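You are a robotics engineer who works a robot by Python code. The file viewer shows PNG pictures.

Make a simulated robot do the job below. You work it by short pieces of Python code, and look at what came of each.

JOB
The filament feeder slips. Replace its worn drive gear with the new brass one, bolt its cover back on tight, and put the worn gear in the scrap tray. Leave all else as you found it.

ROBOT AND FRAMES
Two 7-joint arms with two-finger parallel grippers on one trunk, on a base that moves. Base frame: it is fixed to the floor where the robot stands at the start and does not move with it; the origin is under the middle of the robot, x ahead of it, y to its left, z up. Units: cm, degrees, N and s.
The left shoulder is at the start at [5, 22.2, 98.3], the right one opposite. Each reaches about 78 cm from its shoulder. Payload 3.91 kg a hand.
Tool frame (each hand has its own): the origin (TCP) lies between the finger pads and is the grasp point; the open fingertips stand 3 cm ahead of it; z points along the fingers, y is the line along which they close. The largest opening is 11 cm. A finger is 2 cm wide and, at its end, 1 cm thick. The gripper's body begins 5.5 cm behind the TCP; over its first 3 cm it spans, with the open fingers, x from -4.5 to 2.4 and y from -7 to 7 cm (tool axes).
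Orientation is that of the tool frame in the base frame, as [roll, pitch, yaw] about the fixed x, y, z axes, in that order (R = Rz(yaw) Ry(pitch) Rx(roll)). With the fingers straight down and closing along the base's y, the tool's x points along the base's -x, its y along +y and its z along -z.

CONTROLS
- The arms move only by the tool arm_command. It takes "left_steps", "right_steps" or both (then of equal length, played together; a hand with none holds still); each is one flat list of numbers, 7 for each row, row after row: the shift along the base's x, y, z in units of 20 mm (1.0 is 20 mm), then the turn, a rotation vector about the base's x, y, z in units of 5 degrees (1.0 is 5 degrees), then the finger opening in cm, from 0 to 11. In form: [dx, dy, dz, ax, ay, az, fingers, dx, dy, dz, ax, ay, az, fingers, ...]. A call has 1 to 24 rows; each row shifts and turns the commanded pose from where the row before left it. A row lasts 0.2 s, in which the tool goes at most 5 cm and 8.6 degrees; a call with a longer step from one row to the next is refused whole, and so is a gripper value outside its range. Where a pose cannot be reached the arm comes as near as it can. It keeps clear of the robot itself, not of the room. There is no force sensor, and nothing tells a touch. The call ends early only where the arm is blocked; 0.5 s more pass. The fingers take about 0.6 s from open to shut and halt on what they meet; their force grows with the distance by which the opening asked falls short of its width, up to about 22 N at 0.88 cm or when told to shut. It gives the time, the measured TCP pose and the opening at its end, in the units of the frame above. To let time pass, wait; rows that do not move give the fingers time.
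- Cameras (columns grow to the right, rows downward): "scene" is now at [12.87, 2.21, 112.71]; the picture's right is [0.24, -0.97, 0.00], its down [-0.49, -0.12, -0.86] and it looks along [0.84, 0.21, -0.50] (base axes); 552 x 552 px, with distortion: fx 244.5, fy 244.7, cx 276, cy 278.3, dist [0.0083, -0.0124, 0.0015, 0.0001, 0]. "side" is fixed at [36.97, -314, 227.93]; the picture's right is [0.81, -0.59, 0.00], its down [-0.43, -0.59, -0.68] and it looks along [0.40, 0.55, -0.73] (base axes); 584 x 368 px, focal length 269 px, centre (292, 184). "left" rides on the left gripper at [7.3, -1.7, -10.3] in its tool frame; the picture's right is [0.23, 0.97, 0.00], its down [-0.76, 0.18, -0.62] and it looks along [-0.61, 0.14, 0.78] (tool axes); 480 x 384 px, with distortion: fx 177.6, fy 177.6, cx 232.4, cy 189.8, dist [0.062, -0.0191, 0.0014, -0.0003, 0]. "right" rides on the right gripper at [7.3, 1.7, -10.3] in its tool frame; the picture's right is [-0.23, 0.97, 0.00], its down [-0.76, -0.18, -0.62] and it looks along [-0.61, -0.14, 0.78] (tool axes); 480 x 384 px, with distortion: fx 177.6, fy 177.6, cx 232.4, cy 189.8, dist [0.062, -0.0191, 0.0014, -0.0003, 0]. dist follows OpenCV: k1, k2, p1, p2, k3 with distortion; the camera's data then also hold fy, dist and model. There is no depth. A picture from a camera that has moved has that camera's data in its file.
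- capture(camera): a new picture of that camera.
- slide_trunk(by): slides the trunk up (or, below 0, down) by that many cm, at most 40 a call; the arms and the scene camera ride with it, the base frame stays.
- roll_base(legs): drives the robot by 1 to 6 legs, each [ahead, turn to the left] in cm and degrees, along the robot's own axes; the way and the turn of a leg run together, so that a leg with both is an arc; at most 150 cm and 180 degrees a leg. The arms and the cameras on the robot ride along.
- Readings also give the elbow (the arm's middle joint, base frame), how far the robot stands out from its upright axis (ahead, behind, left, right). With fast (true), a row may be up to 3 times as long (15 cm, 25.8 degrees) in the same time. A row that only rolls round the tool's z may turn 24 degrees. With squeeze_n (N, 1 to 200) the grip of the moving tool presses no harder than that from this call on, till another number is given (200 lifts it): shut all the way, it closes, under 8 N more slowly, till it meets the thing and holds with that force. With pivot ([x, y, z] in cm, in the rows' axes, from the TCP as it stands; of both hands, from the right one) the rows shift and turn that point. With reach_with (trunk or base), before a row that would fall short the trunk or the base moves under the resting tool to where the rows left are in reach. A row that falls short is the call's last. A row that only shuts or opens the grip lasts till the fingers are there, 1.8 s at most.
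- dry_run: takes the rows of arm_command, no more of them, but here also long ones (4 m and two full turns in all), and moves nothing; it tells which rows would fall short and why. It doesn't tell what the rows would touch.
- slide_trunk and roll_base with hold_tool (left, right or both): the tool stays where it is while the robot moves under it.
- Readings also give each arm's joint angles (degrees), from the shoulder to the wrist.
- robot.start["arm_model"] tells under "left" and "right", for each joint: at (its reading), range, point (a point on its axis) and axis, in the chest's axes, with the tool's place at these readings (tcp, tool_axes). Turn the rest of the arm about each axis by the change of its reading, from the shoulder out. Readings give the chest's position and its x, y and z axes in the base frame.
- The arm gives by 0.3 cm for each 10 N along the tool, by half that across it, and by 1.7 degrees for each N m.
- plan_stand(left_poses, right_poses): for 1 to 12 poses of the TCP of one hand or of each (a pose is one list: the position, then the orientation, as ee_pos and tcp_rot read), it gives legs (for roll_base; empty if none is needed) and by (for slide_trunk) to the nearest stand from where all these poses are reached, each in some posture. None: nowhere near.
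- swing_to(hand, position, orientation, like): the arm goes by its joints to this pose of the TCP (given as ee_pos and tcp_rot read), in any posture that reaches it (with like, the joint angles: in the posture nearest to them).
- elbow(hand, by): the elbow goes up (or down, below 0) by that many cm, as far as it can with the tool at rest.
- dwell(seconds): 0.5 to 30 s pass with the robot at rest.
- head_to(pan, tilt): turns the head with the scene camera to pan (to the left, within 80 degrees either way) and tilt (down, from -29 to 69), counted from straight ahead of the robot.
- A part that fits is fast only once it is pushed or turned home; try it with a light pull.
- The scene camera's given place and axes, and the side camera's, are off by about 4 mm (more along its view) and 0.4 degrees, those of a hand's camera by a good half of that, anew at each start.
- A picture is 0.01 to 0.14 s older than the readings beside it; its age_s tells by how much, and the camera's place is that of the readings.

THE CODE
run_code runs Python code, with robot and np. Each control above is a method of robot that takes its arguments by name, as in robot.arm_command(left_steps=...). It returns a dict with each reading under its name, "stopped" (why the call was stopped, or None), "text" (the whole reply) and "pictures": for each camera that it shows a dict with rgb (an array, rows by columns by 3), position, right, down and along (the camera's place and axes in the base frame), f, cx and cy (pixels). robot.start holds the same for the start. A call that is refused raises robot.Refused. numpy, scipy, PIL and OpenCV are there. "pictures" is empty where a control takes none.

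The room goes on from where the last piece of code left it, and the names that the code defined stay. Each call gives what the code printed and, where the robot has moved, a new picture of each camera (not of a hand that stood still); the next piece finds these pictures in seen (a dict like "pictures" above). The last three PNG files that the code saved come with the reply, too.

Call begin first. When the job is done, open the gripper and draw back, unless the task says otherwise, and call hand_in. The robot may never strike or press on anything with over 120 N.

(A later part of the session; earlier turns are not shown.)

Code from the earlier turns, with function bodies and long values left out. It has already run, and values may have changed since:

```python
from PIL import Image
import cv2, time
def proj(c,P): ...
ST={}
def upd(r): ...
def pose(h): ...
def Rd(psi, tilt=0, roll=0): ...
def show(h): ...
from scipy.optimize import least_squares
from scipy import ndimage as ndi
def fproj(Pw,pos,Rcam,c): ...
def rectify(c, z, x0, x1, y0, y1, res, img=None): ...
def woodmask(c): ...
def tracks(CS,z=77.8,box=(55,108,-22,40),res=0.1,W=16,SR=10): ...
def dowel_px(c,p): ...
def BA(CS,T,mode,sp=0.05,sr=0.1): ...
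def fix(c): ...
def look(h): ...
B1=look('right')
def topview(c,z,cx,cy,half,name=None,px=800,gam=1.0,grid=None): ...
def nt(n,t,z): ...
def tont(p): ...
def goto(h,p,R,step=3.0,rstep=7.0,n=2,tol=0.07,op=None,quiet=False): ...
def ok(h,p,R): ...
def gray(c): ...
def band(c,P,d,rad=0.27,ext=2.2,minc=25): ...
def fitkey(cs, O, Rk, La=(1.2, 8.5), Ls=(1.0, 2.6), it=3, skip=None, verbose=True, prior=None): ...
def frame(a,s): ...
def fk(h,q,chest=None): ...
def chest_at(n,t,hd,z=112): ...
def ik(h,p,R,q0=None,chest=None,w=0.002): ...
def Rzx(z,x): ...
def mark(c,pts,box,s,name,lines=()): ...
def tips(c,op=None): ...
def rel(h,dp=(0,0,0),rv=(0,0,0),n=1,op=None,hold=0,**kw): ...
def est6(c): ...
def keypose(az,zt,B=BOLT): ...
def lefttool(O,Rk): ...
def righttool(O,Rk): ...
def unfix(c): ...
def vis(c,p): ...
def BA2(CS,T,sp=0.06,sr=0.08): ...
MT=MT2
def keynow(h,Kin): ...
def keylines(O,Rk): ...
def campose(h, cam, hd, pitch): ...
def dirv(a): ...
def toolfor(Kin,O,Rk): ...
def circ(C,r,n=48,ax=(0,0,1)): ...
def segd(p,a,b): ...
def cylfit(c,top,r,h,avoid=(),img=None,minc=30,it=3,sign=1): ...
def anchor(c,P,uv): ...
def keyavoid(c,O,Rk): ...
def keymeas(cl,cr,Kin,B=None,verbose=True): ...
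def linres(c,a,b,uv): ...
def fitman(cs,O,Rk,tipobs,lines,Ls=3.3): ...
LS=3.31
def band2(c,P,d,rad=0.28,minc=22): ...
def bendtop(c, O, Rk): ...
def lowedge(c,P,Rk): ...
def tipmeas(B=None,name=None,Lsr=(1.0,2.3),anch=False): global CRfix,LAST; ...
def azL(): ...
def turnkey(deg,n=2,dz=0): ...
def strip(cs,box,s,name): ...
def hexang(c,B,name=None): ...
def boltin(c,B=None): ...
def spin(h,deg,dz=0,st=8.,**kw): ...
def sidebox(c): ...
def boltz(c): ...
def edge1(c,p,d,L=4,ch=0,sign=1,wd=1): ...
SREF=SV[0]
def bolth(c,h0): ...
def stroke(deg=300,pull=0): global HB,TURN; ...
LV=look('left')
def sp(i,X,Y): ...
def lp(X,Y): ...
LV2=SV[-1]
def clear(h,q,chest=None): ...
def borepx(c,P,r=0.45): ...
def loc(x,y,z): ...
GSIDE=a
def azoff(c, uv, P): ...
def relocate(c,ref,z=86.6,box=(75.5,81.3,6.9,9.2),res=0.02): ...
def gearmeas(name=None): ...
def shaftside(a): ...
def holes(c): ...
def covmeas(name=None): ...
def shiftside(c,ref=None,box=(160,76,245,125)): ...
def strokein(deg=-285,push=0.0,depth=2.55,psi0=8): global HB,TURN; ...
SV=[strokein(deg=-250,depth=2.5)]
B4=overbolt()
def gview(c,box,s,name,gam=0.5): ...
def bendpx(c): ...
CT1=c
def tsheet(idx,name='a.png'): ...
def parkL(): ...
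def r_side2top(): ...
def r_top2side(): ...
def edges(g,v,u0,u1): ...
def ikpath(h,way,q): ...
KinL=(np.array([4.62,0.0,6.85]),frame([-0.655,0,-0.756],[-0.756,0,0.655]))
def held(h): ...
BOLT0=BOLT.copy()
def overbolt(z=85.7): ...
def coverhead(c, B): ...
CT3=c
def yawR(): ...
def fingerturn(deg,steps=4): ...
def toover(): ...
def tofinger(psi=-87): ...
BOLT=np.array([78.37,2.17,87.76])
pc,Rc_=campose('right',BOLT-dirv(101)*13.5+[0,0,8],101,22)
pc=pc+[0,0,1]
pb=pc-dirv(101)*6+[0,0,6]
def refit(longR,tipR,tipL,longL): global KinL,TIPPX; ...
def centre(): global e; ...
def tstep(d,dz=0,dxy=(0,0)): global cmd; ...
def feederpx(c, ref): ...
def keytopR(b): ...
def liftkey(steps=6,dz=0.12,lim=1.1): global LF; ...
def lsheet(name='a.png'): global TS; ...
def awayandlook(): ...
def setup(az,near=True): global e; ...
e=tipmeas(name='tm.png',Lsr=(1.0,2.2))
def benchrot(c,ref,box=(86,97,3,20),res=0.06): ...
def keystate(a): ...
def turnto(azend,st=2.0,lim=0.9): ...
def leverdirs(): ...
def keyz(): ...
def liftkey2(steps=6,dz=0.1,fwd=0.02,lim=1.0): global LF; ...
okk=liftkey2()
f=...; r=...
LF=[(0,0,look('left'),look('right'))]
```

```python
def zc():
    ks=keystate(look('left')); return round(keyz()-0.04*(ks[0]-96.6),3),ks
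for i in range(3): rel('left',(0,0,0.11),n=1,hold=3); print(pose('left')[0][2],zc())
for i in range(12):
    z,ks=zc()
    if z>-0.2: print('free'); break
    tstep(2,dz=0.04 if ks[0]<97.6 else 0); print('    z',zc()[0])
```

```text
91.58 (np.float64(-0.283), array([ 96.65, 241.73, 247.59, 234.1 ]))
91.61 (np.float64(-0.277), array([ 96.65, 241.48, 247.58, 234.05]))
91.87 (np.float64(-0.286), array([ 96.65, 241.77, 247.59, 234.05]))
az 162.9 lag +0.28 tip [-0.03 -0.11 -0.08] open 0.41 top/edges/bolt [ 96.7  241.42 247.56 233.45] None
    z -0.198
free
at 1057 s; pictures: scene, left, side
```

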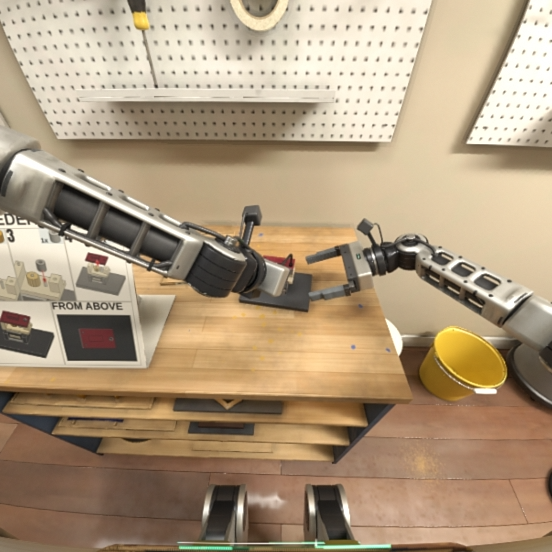

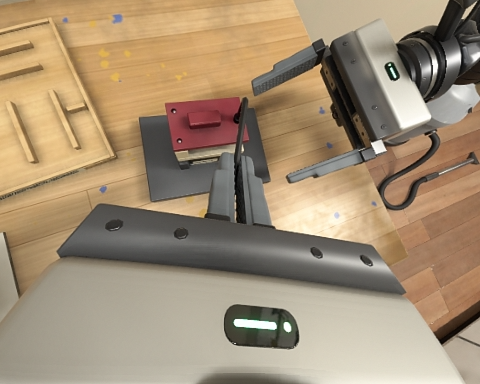

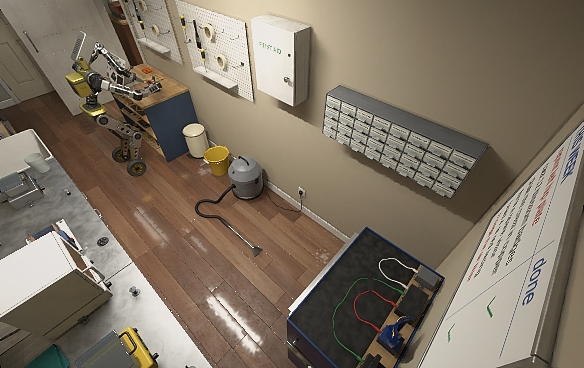

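```python
okk=liftkey2(steps=7,dz=0.1,fwd=0); print(okk); lsheet('b.png')
```

```text
start [ 96.7  241.55 247.55 233.45] -0.196
lift 0.10 hand z 91.91 [ 96.65 241.23 247.55 233.45] tip z -0.084 0.41
lift 0.20 hand z 92.12 [ 96.9  241.7  247.58 233.3 ] tip z 0.042 0.41
lift 0.30 hand z 92.27 [ 96.95 241.73 247.58 232.9 ] tip z 0.116 0.41
lift 0.40 hand z 92.27 [ 97.   241.78 247.59 233.1 ] tip z 0.096 0.41
lift 0.50 hand z 92.42 [ 97.05 241.73 247.6  235.5 ] tip z 0.374 0.41
True
at 1062 s; pictures: scene, left, side, b.png
```

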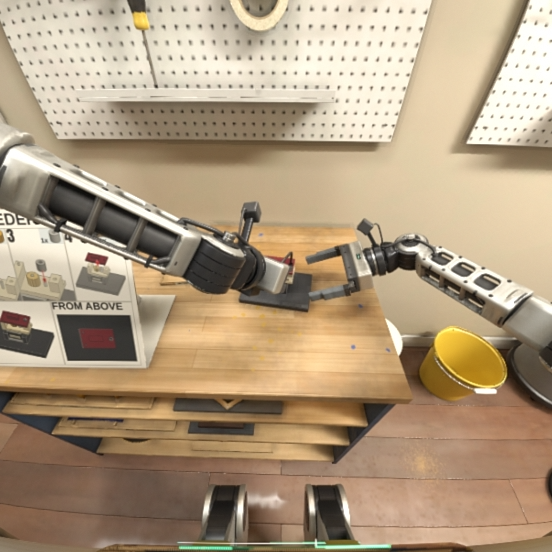

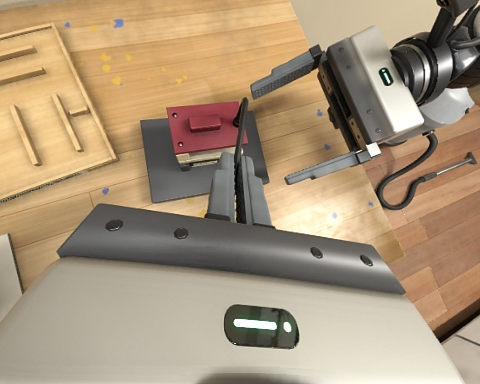

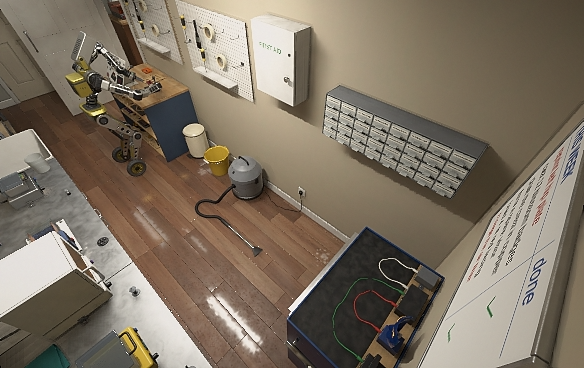

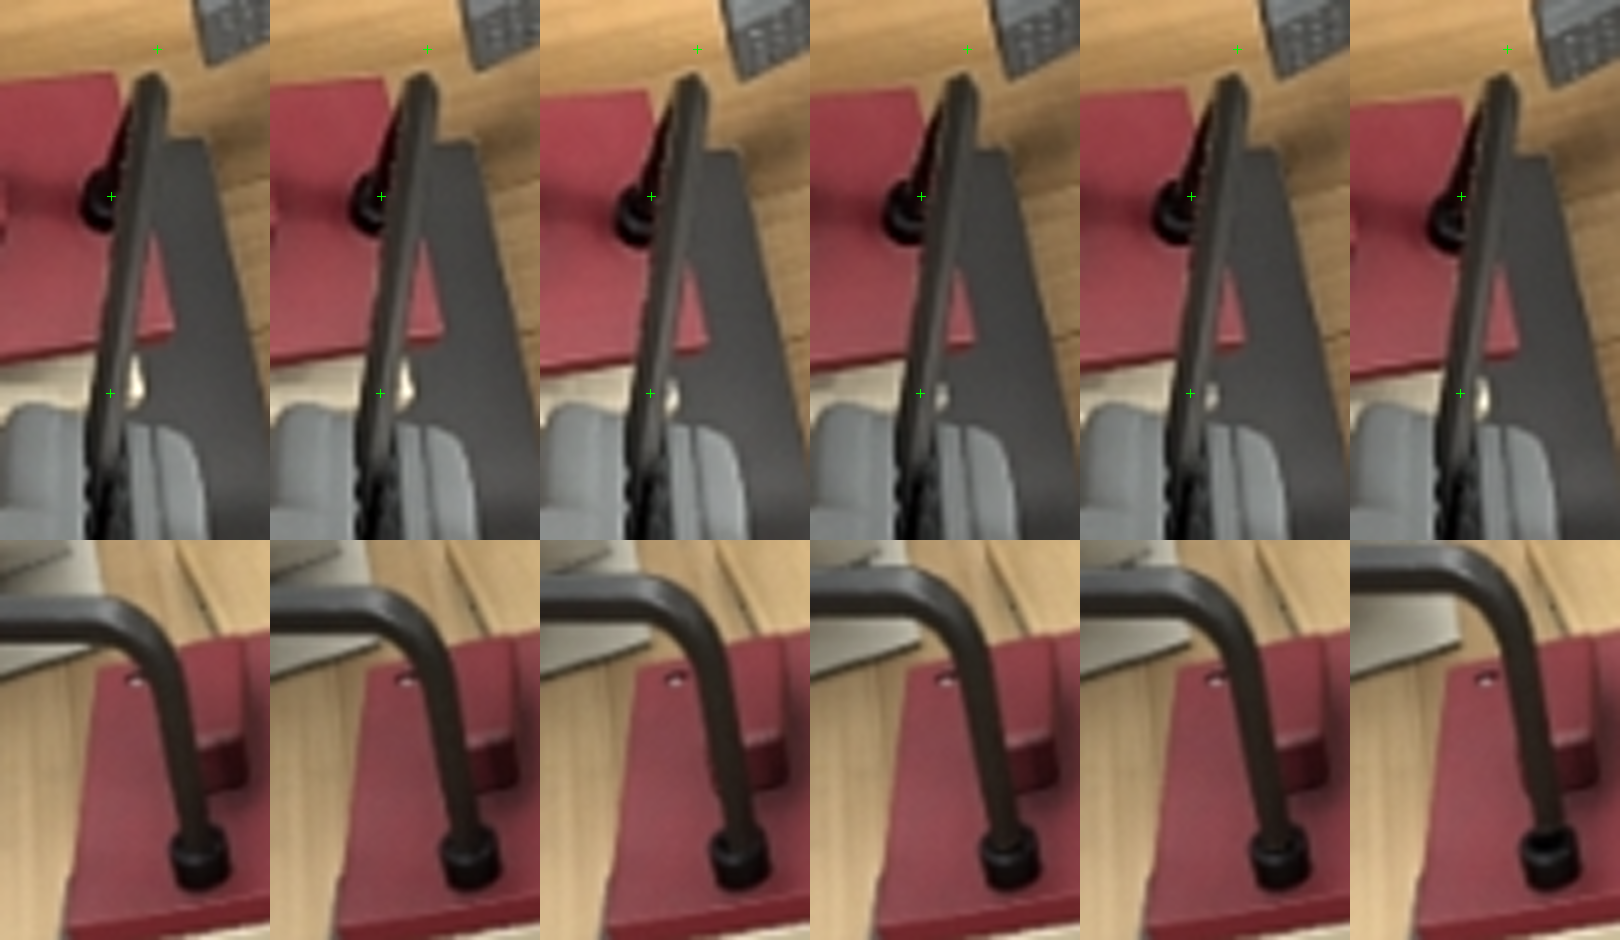

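```python
CT7=awayandlook()
```

```text
[ 96.9  241.78 247.59 235.65]
left t 1064.9 pos [61.59 15.1  99.09] rpy [-179.4, -49.2, -6.1] open 0.41 J [120.9, 50.6, -125.9, 143.1, 38.7, -59.4, -87.4] elb [37.34, 41.54, 122.06] stopped None
   nt [63.36  2.52 99.09] elbow nt [ 44.87  33.26 122.06] err [ 0.13  0.18 -0.06]
right t 1073.5 pos [71.66  2.1  85.83] rpy [-179.9, -0.1, 15.2] open 10.99 J [84.9, 13.5, -97.1, 79.7, -93.4, 80.9, 64.7] elb [64.77, -25.7, 109.69] stopped None
   nt [ 70.64 -12.23  85.83] elbow nt [ 58.35 -38.1  109.69] err [0.2  0.09 0.13]
socket 44.7 amp 2.5 cover 2.8 rel 41.8 [78.45  2.17]
at 1074 s; pictures: scene, right, left, side, a.png
```

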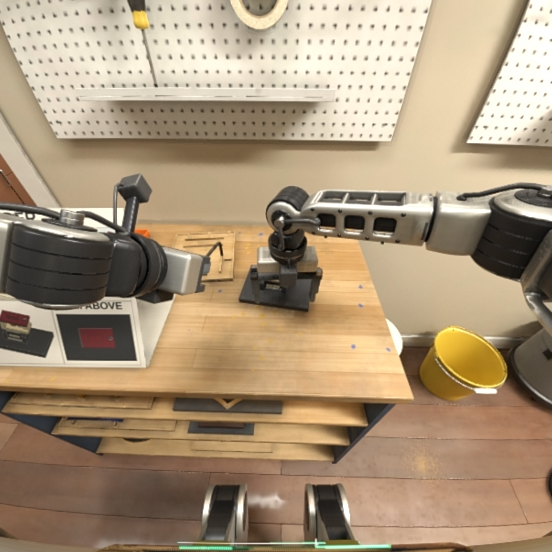

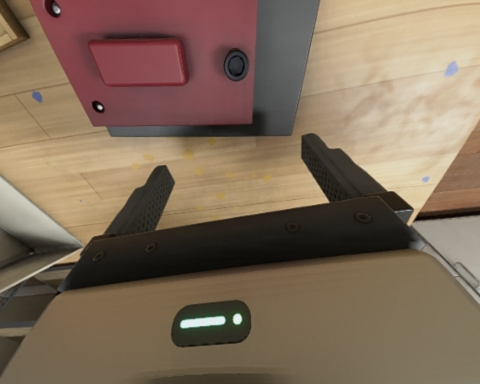

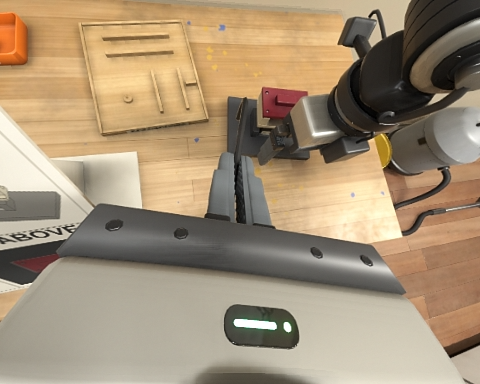

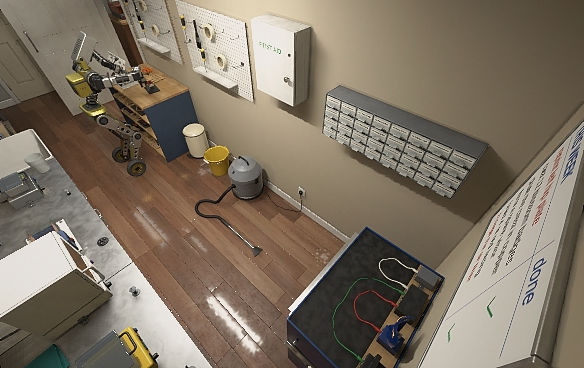

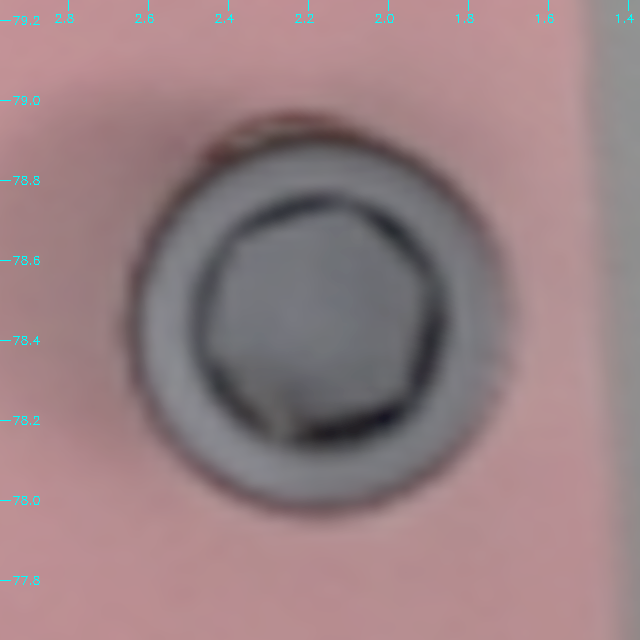

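```python
ims=[]
for k,B in ((B1,BOLT0),(B4,BOLT0),(CT1,BOLT0),(CT3,BOLT),(CT7,BOLT)):
    ct=hexang(k,B)[2]; ims.append(topview(k,87.7,ct[0],ct[1],0.8,px=360,gam=.55)); print((k['position']-[*ct,87.76]).round(2))
Image.fromarray(np.hstack(ims)).save('a.png')
def lowpose(hd,rolld,pitch,cam):
    z=dirv(hd)*np.cos(np.radians(pitch))-np.array([0,0,np.sin(np.radians(pitch))]); l=dirv(hd+90); u=np.cross(z,l)
    x=l*np.cos(np.radians(rolld))-u*np.sin(np.radians(rolld)); R=np.c_[x,np.cross(z,x),z]
    return np.array(cam)-R@MT['right'][0],R
qR=np.array(ST['right_joint angles'],float)
for hd,ro,pi in ((15,30,10),(25,20,15),(30,10,20),(20,0,25),(20,10,25)):
    cam=BOLT-dirv(hd-8)*8.5; cam[2]=87.5
    p,R=lowpose(hd,ro,pi,cam)
    q,er=ikpath('right',[(np.array([72.4,-8,99]),Rd(-165)),(p+[-2,-4,10],R),(p,R)],qR)
    body=np.array([p+R@[x,y,z] for x in(-4.5,2.4) for y in(-7,7) for z in(-5.5,-10)])
    d=R.T@(BOLT-[0,0,.5]-cam)
    print(hd,ro,pi,p.round(1),q.round(0),round(er,2),'body zmin %.1f ymax %.1f'%(body[:,2].min(),body[:,1].max()),'dir in tool',(d/np.linalg.norm(d)).round(2),'wrist',fk('right',q)[2][5].round(0),'elb',fk('right',q)[2][3].round(0))
```

```text
[0.57 0.18 7.82]
[0.53 0.23 8.11]
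[0.43 0.11 8.46]
[0.35 0.11 8.6 ]
[0.59 0.16 8.4 ]
15 30 10 [81.9 -3.  87.8] [ 102.    3. -147.   99. -164.   78.   25.] 2.49 body zmin 81.6 ymax 1.2 dir in tool [-0.19  0.06  0.98] wrist [64. -5. 93.] elb [ 64. -21. 117.]
25 20 15 [82.6 -2.7 85.7] [ 103.    5. -147.   98. -164.   64.   29.] 4.2 body zmin 80.0 ymax -0.1 dir in tool [-0.21  0.17  0.96] wrist [66. -6. 94.] elb [ 64. -22. 117.]
30 10 20 [82.5 -2.7 83.6] [   9.  -23.    7.   96. -164.   41. -142.] 0.33 body zmin 78.6 ymax -1.0 dir in tool [-0.19  0.28  0.94] wrist [ 67. -12.  90.] elb [ 39. -15.  86.]
20 0 25 [80.7 -3.4 81.6] [  99.    7. -147.   98. -164.   62.   49.] 2.19 body zmin 77.6 ymax -1.9 dir in tool [-0.14  0.39  0.91] wrist [65. -7. 91.] elb [ 65. -23. 115.]
20 10 25 [81.2 -3.4 82.8] [ 100.    8. -147.   98. -164.   61.   38.] 1.99 body zmin 78.5 ymax -0.8 dir in tool [-0.21  0.36  0.91] wrist [65. -7. 92.] elb [ 64. -23. 116.]
at 1074 s; pictures: a.png
```

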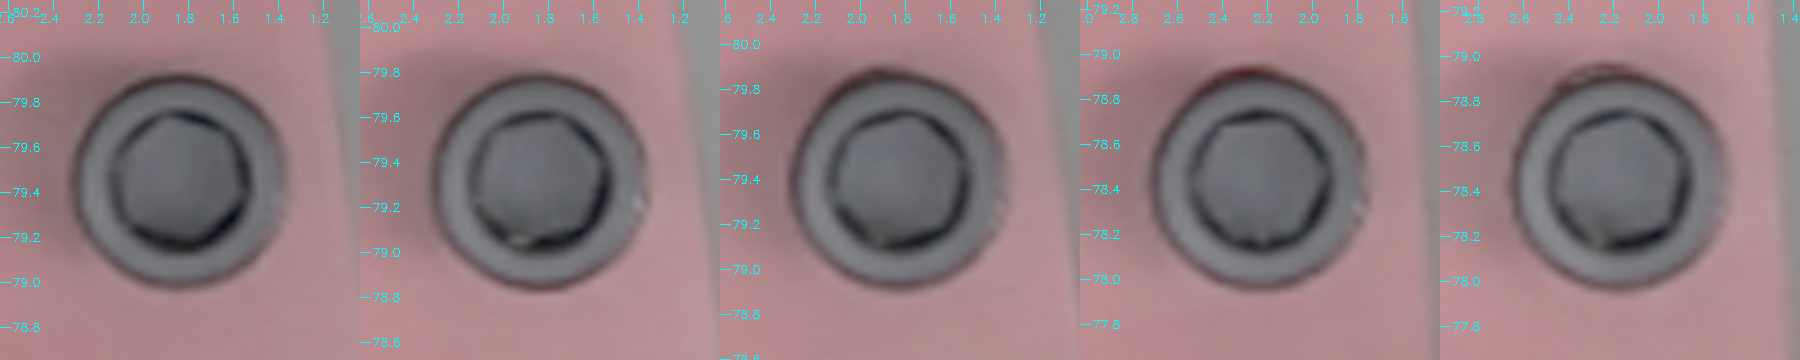

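```python
def covermap(k,B,hd,z=87.1,res=0.0125):
    ct=hexang(k,B)[2]; ex,ey=dirv(hd),dirv(hd+90)
    a=np.arange(3.2,-3.2,-res); b=np.arange(7.6,-1.4,-res); P=np.array([*ct,z])+a[:,None,None]*ex+b[None,:,None]*ey
    uv=proj(k,P.reshape(-1,3)).reshape(len(a),len(b),2).astype(np.float32)
    im=cv2.remap(k['rgb'],uv[...,0],uv[...,1],cv2.INTER_CUBIC); im=(255*(im/255.)**.7).astype(np.uint8)
    for A in (-2.5,0,2.5): cv2.line(im,(0,int((3.2-A)/res)),(im.shape[1],int((3.2-A)/res)),(0,255,255),1)
    for Bb in (0,-0.9,6.1,7): cv2.line(im,(int((7.6-Bb)/res),0),(int((7.6-Bb)/res),im.shape[0]),(0,255,255),1)
    return im
ims=[covermap(k,B,coverhead(k,B)) for k,B in ((B1,BOLT0),(B4,BOLT0),(CT1,BOLT0),(CT7,BOLT))]
Image.fromarray(np.vstack([np.hstack(ims[:2]),np.hstack(ims[2:])])).save('a.png')
```

```text
at 1074 s; pictures: a.png
```

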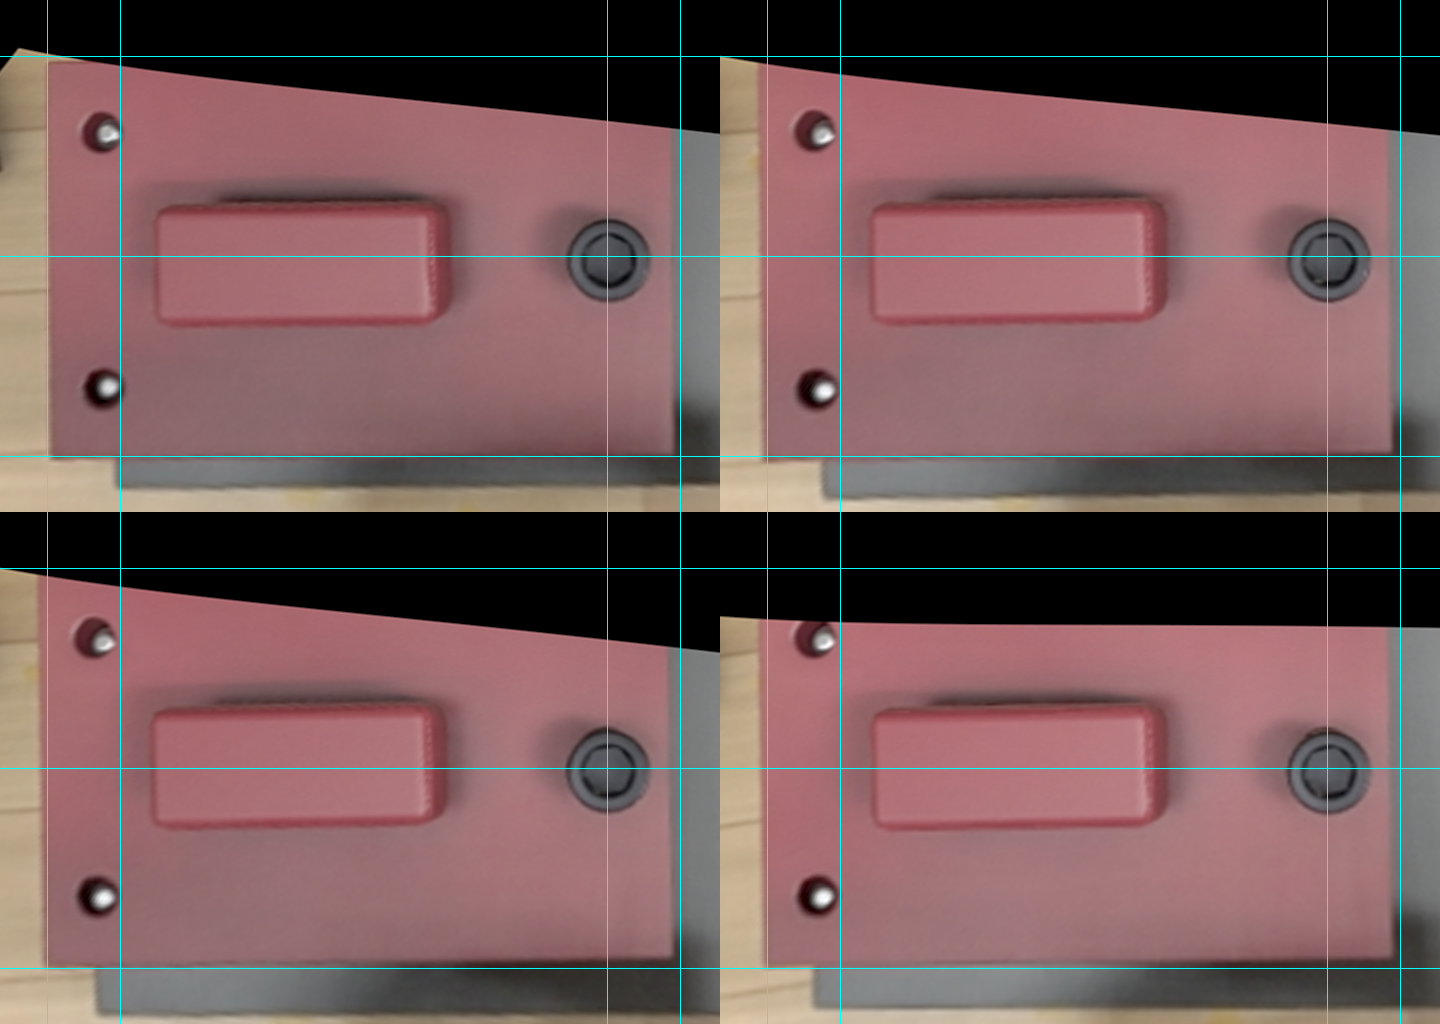

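```python
def lowpose(hd,rolld,pitch,cam):
    z=dirv(hd)*np.cos(np.radians(pitch))-np.array([0,0,np.sin(np.radians(pitch))]); l=dirv(hd+90); u=np.cross(z,l)
    x=-l*np.cos(np.radians(rolld))-u*np.sin(np.radians(rolld)); R=np.c_[x,np.cross(z,x),z]
    return np.array(cam)-R@MT['right'][0],R
cam=BOLT-dirv(112)*7.5; cam[2]=87.45
pLow,RLow=lowpose(103,5,12,cam)
body=np.array([pLow+RLow@[x,y,z] for x in(-4.5,2.4) for y in(-7,7) for z in(-5.5,-10)]); print(pLow,body.min(0),body.max(0),'tips',pLow+3*RLow[:,2],proj({**CT7,'position':cam},BOLT) if False else '')
d=RLow.T@(BOLT-[0,0,.5]-cam); print(d/np.linalg.norm(d))
r_top2side()
p,R=pose('right'); goto('right',p+[-4,-2,3],R,n=0,op=0,quiet=True)
pre=pLow-dirv(103)*7+[0,0,6]; assert ok('right',pre,RLow); goto('right',pre,RLow,n=0,op=0)
```

```text
[71.92  3.92 87.56] [68.47 -8.09 81.68] [76.72  0.73 96.84] tips [71.26  6.78 86.93] 
[-0.17 -0.17  0.97]
right t 1085.3 pos [73.5  -3.02 93.32] rpy [-102.3, 5.1, 11.6] open 0.0 J [61.7, 46.1, -76.7, 86.1, -27.7, 49.5, 4.1] elb [58.58, -42.45, 102.47] stopped None
   nt [ 71.42 -17.61  93.32] elbow nt [ 48.94 -53.28 102.47] err [ 0.01 -0.12 -0.24]
at 1085 s; pictures: scene, right, side
```

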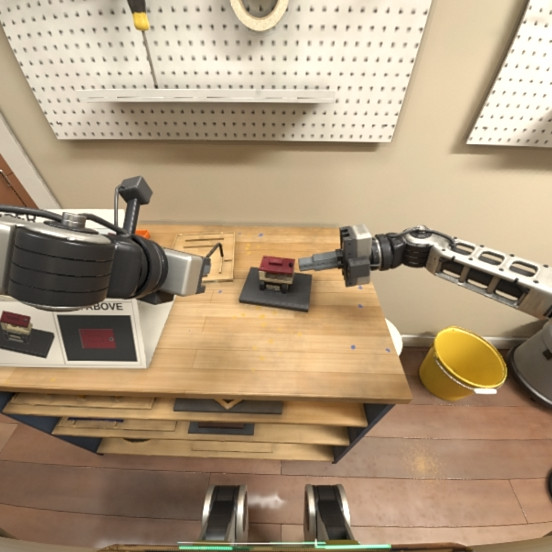

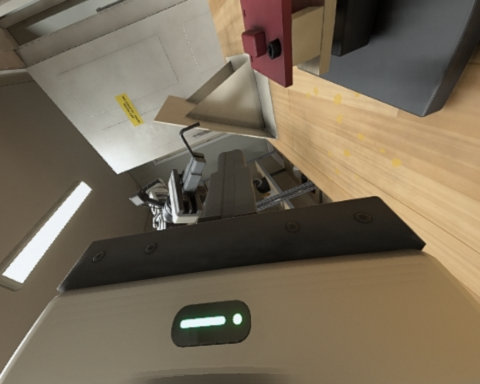

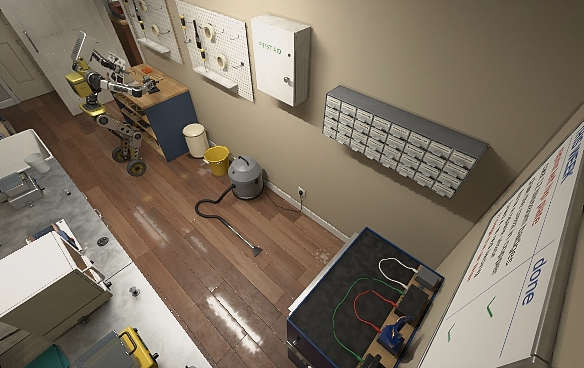

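```python
goto('right',pLow-dirv(103)*7,RLow,n=0,step=2); assert not ST['stopped']
goto('right',pLow-dirv(103)*1.0,RLow,n=1,step=1.5); upd(robot.dwell(seconds=0.5))
def lowview(c,name,B=None,half=1.3,px=780):
    B=BOLT if B is None else B
    d=B-c['position']; d[2]=0; d/=np.linalg.norm(d); r=np.array([d[1],-d[0],0]); res=2*half/px
    a=np.arange(-half,half,res); zz=np.arange(0.5,-1.7,-res); P=B+a[None,:,None]*r+zz[:,None,None]*np.array([0,0,1.])
    uv=proj(c,P.reshape(-1,3)).reshape(len(zz),len(a),2).astype(np.float32)
    im=cv2.remap(c['rgb'],uv[...,0],uv[...,1],cv2.INTER_CUBIC); im=(255*(im/255.)**.6).astype(np.uint8)
    for z in np.arange(0.4,-1.7,-0.2): y=int((0.5-z)/res); cv2.line(im,(0,y),(10,y),(0,255,255),1); cv2.putText(im,'%.1f'%z,(12,y+4),0,.4,(0,255,255),1)
    if name: Image.fromarray(im).save(name)
    return im
CLow=look('right'); print(CLow['position']-BOLT); lowview(CLow,'a.png')
```

```text
right t 1086.4 pos [73.42 -3.02 87.9 ] rpy [-102.3, 4.8, 12.0] open 0.0 J [55.6, 42.3, -76.0, 78.9, -27.5, 52.1, -3.8] elb [58.21, -40.86, 99.92] stopped None
   nt [ 71.34 -17.6   87.9 ] elbow nt [ 48.9  -51.64  99.92] err [-0.07 -0.12  0.34]
right t 1088.3 pos [71.88  2.95 87.56] rpy [-101.8, 4.9, 12.0] open 0.0 J [56.0, 34.9, -77.5, 78.6, -29.7, 45.4, -1.4] elb [59.32, -37.57, 98.56] stopped None
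   nt [ 71.03 -11.44  87.56] elbow nt [ 50.64 -48.64  98.56] err [-0.26  0.    0.  ]
[ 2.82 -7.93 -0.35]
at 1089 s; pictures: scene, right, side, a.png
```

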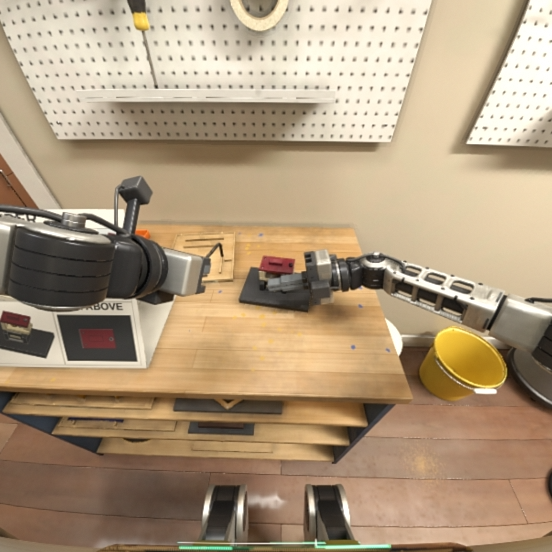

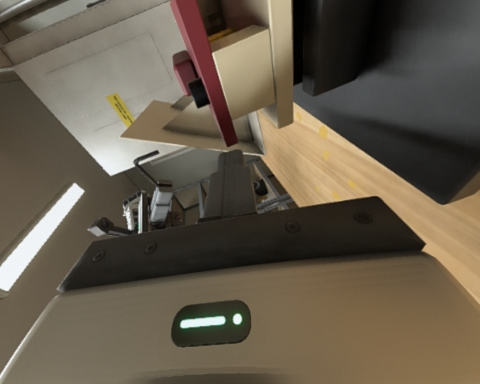

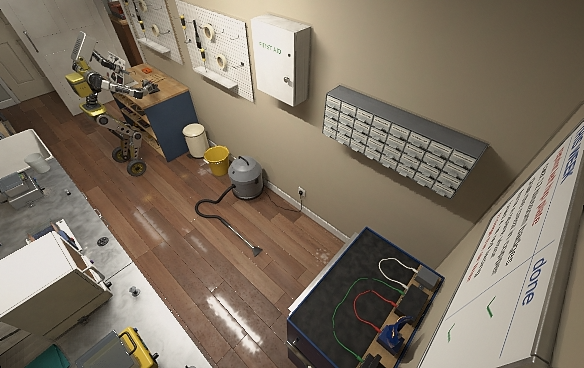

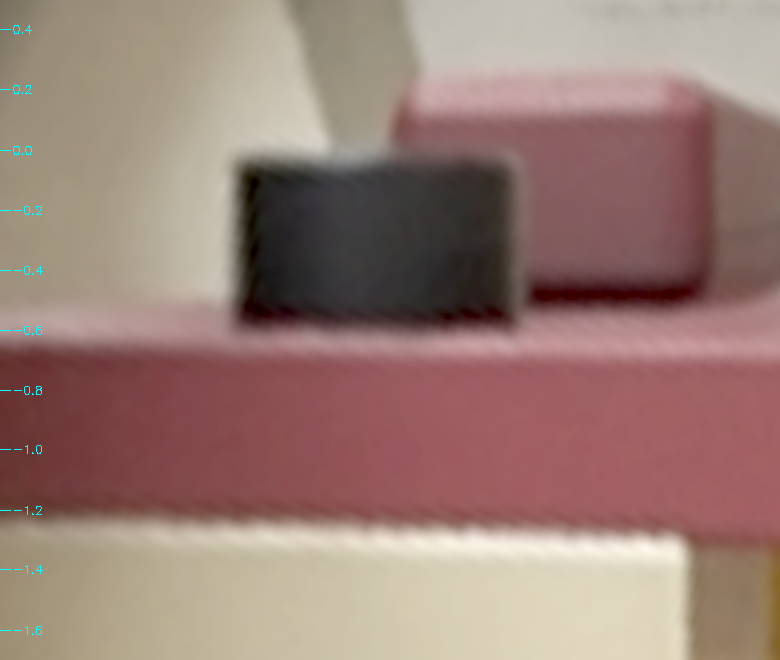

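```python
LV_=[CLow]
for i in range(3):
    rel('right',(0,0,-0.13),n=1,hold=4); k=look('right'); LV_.append(k); print(k['position']-BOLT)
Image.fromarray(np.vstack([np.hstack([lowview(k,None,half=1.1,px=660) for k in LV_[:2]]),np.hstack([lowview(k,None,half=1.1,px=660) for k in LV_[2:]])])).save('a.png')
k=LV_[2]; Image.fromarray(np.rot90(cv2.resize((255*(k['rgb'][0:170,160:320]/255.)**.7).astype(np.uint8),None,fx=6,fy=6,interpolation=cv2.INTER_CUBIC),-1)).save('b.png')
```

```text
[ 2.81 -7.94 -0.49]
[ 2.97 -7.87 -0.56]
[ 3.   -7.89 -0.73]
at 1092 s; pictures: scene, right, side, a.png, b.png
```

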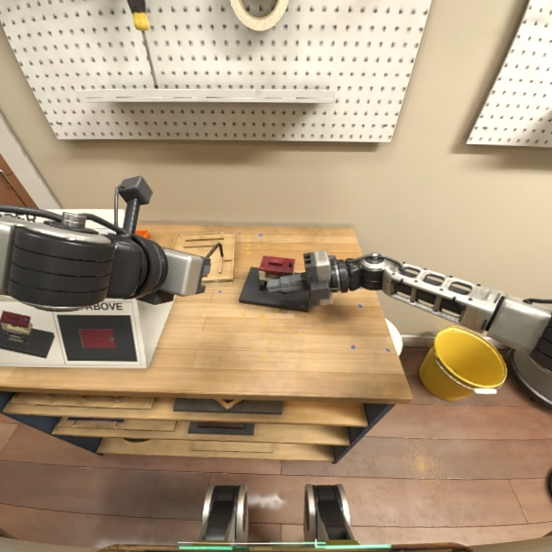

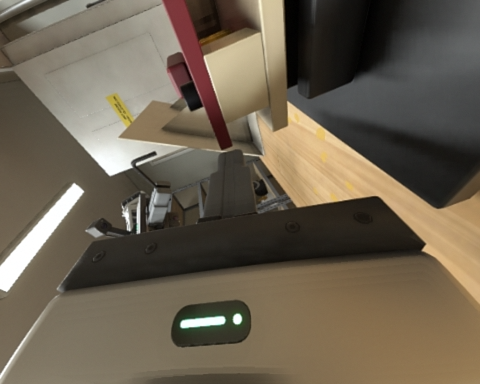

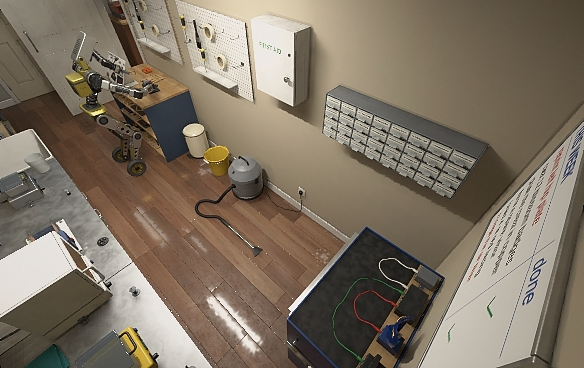

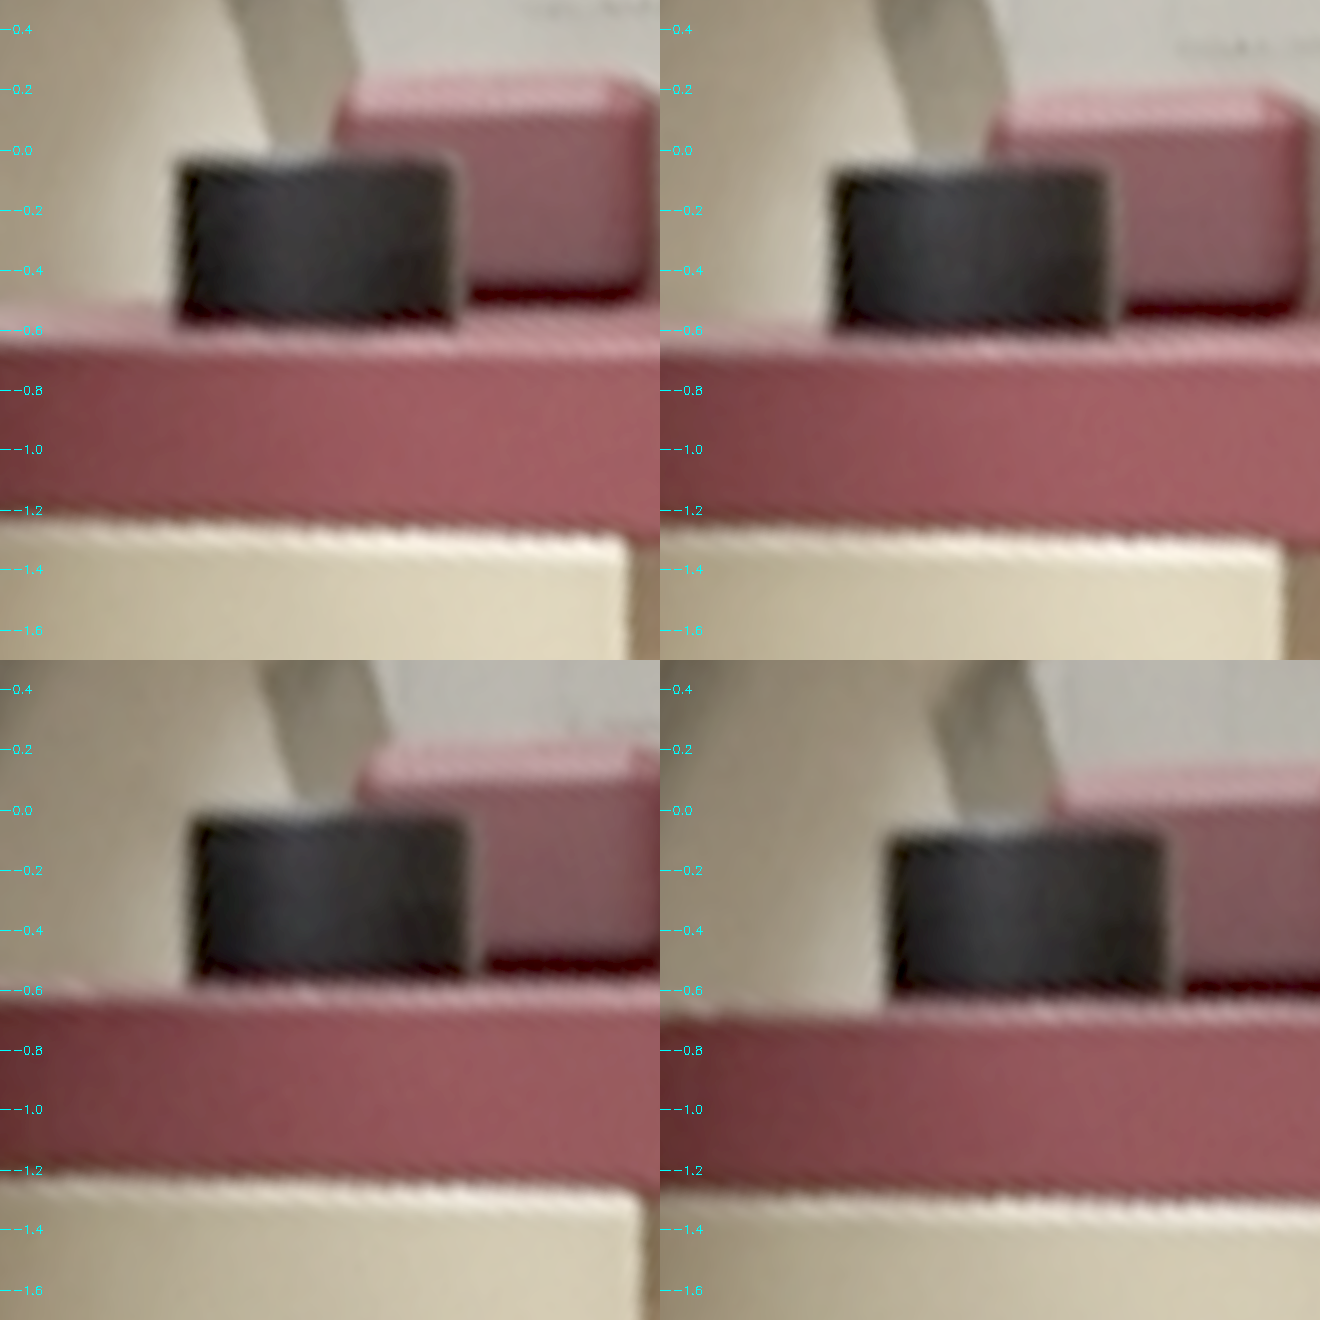

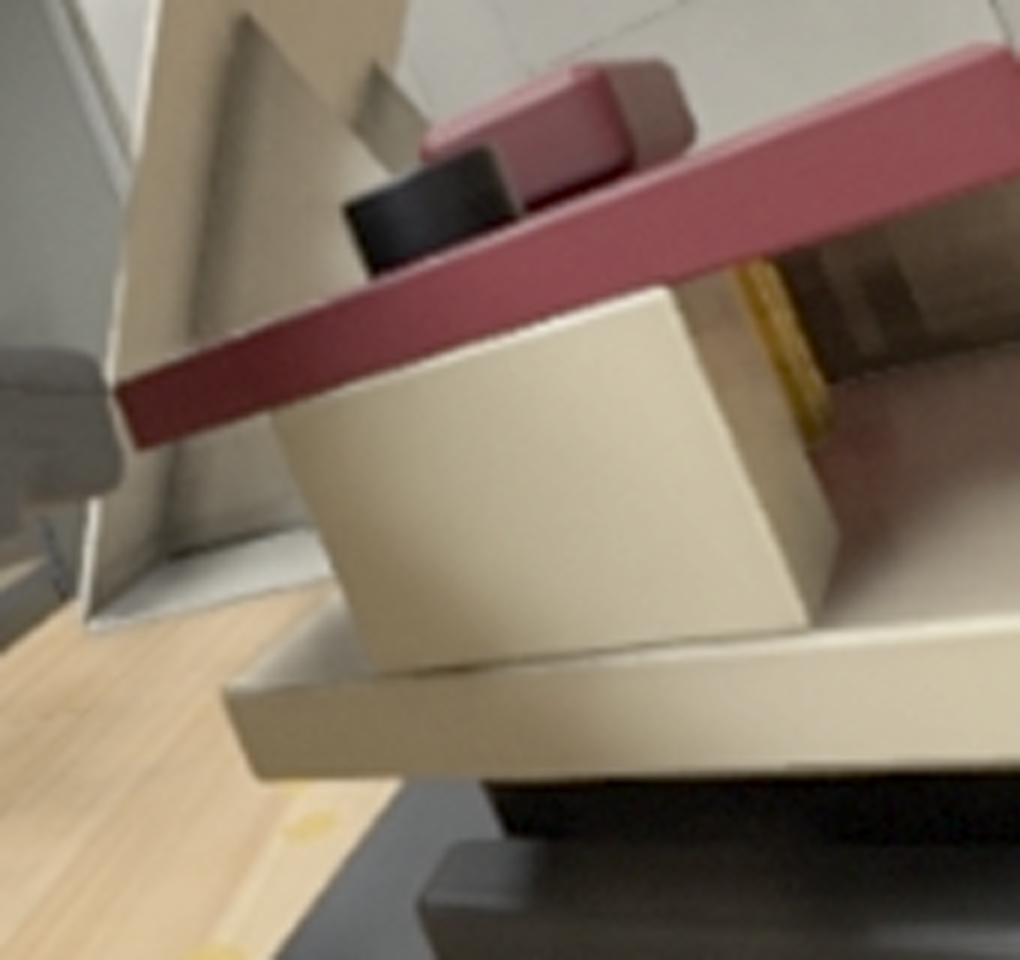

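```python
def headh(c,half=1.1,px=660,B=None):
    B=BOLT if B is None else B
    d=B-c['position']; d[2]=0; d/=np.linalg.norm(d); r=np.array([d[1],-d[0],0]); res=2*half/px
    a=np.arange(-half,half,res); zz=np.arange(0.5,-1.7,-res); P=B+a[None,:,None]*r+zz[:,None,None]*np.array([0,0,1.])
    uv=proj(c,P.reshape(-1,3)).reshape(len(zz),len(a),2)
    g=ndi.map_coordinates(gray(c),[uv[...,1],uv[...,0]],order=3,mode='nearest')
    row=g[(zz<-.2)&(zz>-.45)].mean(0); dr=np.gradient(ndi.gaussian_filter1d(row,3)); i0=np.argmin(dr[:px//2+30]); i1=i0+200+np.argmax(dr[i0+200:i0+340])
    def ed(cols,z0,z1,sg):
        pr=ndi.gaussian_filter1d(g[:,cols].mean(1),3); dd=sg*np.gradient(pr); m=(zz<z0)&(zz>z1); dd=np.where(m,np.maximum(dd-0.3*dd[m].max(),0),0); return (dd*zz).sum()/dd.sum()
    cols=slice(i0+25,i0+85); allc=slice(i0+25,i1-25)
    top=ed(cols,0.15,-0.22,-1); hb=ed(allc,-0.42,-0.8,1); cb=ed(allc,-1.08,-1.45,1)
    return np.round([c['position'][2]-B[2],(i1-i0)*res,top,hb,cb,top-hb,top-cb],3)
np.set_printoptions(precision=3)
for k in LV_: print(headh(k))
Bk=BOLT; BOLT=BOLT0
for nm,k in (('SV0',SV[0]),('SREF',SREF),('LV',LV),('LV2',LV2),('GSIDE',GSIDE)):
    try: print(nm,bolth(k,0.04))
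    except Exception as ex: print(nm,ex)
BOLT=Bk
ims=[]
for k in (SV[0],SREF,LV,LV2):
    u,v=proj(k,BOLT0).astype(int); ims.append(cv2.resize(k['rgb'][v-25:v+25,u-30:u+14],None,fx=9,fy=9,interpolation=cv2.INTER_CUBIC))
Image.fromarray(np.hstack(ims)).save('a.png'); print(SREF['position']-BOLT0)
```

```text
[-0.351  0.93  -0.024 -0.602 -1.263  0.578  1.239]
[-0.489  0.933 -0.053 -0.627 -1.284  0.574  1.231]
[-0.559  0.94  -0.008 -0.584 -1.246  0.576  1.238]
[-0.729  0.953 -0.069 -0.638 -1.302  0.57   1.233]
SV0 (np.float64(0.032), array([0.7, 0.3], dtype=float32))
SREF (np.float64(-0.024), array([ 0., -0.], dtype=float32))
LV (np.float64(-0.201), array([ 0.2, -0.4], dtype=float32))
LV2 (np.float64(-0.201), array([ 0.2, -0.5], dtype=float32))
GSIDE (np.float64(-0.096), array([ 0.6, -0.1], dtype=float32))
[-22.39    6.109   7.753]
at 1092 s; pictures: a.png
```

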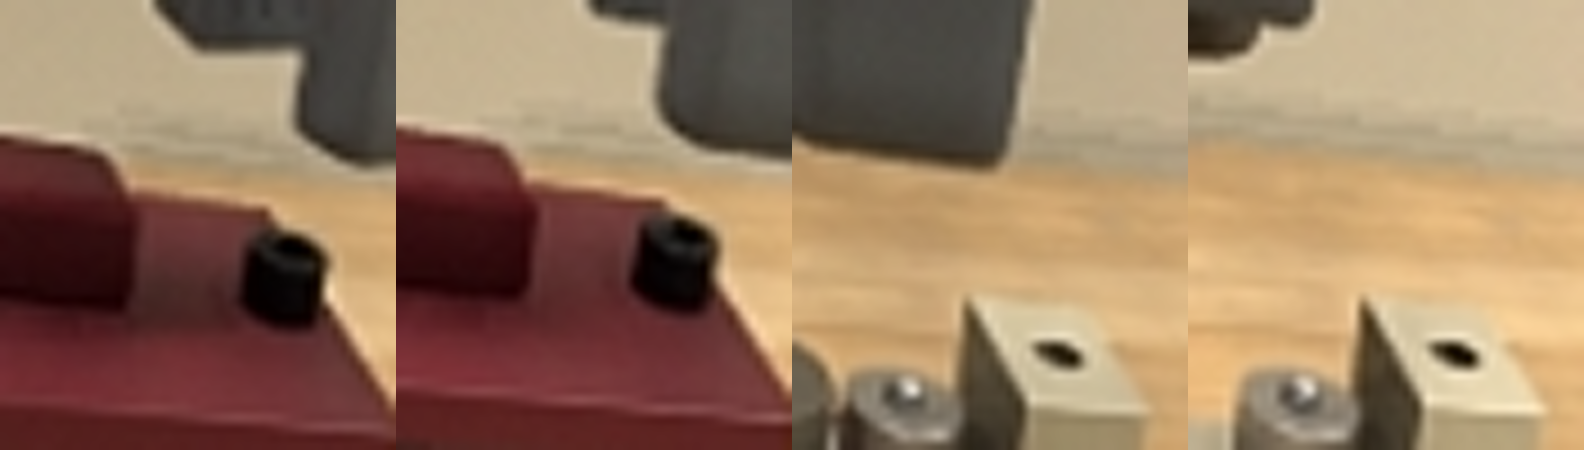

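```python
HH=[np.mean([headh(k) for k in LV_],0)]
def r_low2side():
    p,R=pose('right'); goto('right',p-dirv(103)*6.5,R,n=0,step=2,quiet=True); goto('right',pre,RLow,n=0,quiet=True)
    goto('right',pb+[-4,-2,3],Rc_,n=0,op=0,quiet=True); goto('right',pb,Rc_,n=0,op=11,quiet=True)
r_low2side()
pr2=pc-dirv(101)*7+dirv(11)*3+[0,0,2]
def setup2(az,near):
    global e
    goto('right',pc if near else pr2,Rc_,n=0,step=2,op=11,quiet=True)
    pl,Rl=toolfor(KinL,*keypose(min(az,195),BOLT[2]+6,BOLT)); assert ok('left',pl,Rl); goto('left',pl,Rl,n=0,quiet=True); held('left')
    pl,Rl=toolfor(KinL,*keypose(az,BOLT[2]+1.3,BOLT)); assert ok('left',pl,Rl); goto('left',pl,Rl,n=0,step=1.5,rstep=5); held('left')
    upd(robot.dwell(seconds=0.5)); e=tipmeas(name='tm.png'); print(keystate(LAST[0])); gview(LAST[0],(225,85,258,160),12,'b.png',0.6)
setup2(224.7,False)
```

```text
left t 1102.7 pos [72.47 -3.29 93.15] rpy [-179.5, -49.0, 44.1] open 0.41 J [97.3, -16.0, -111.1, 77.9, 62.0, -98.1, -53.7] elb [54.51, 12.5, 115.14] stopped None
   nt [ 70.359 -17.672  93.15 ] elbow nt [ 55.908   1.382 115.14 ] err [-0.074  0.233 -0.055]
tip-bolt [np.float64(-0.059), np.float64(0.195), np.float64(1.153)] reading [-0.049  0.172  1.252] n 7 rms 0.14 left fit 18 s [ 0.002 -0.001 -1.   ] az 224.3
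[ 96.85 241.57 247.58 236.3 ]
at 1103 s; pictures: scene, right, left, side, tm.png, b.png
```

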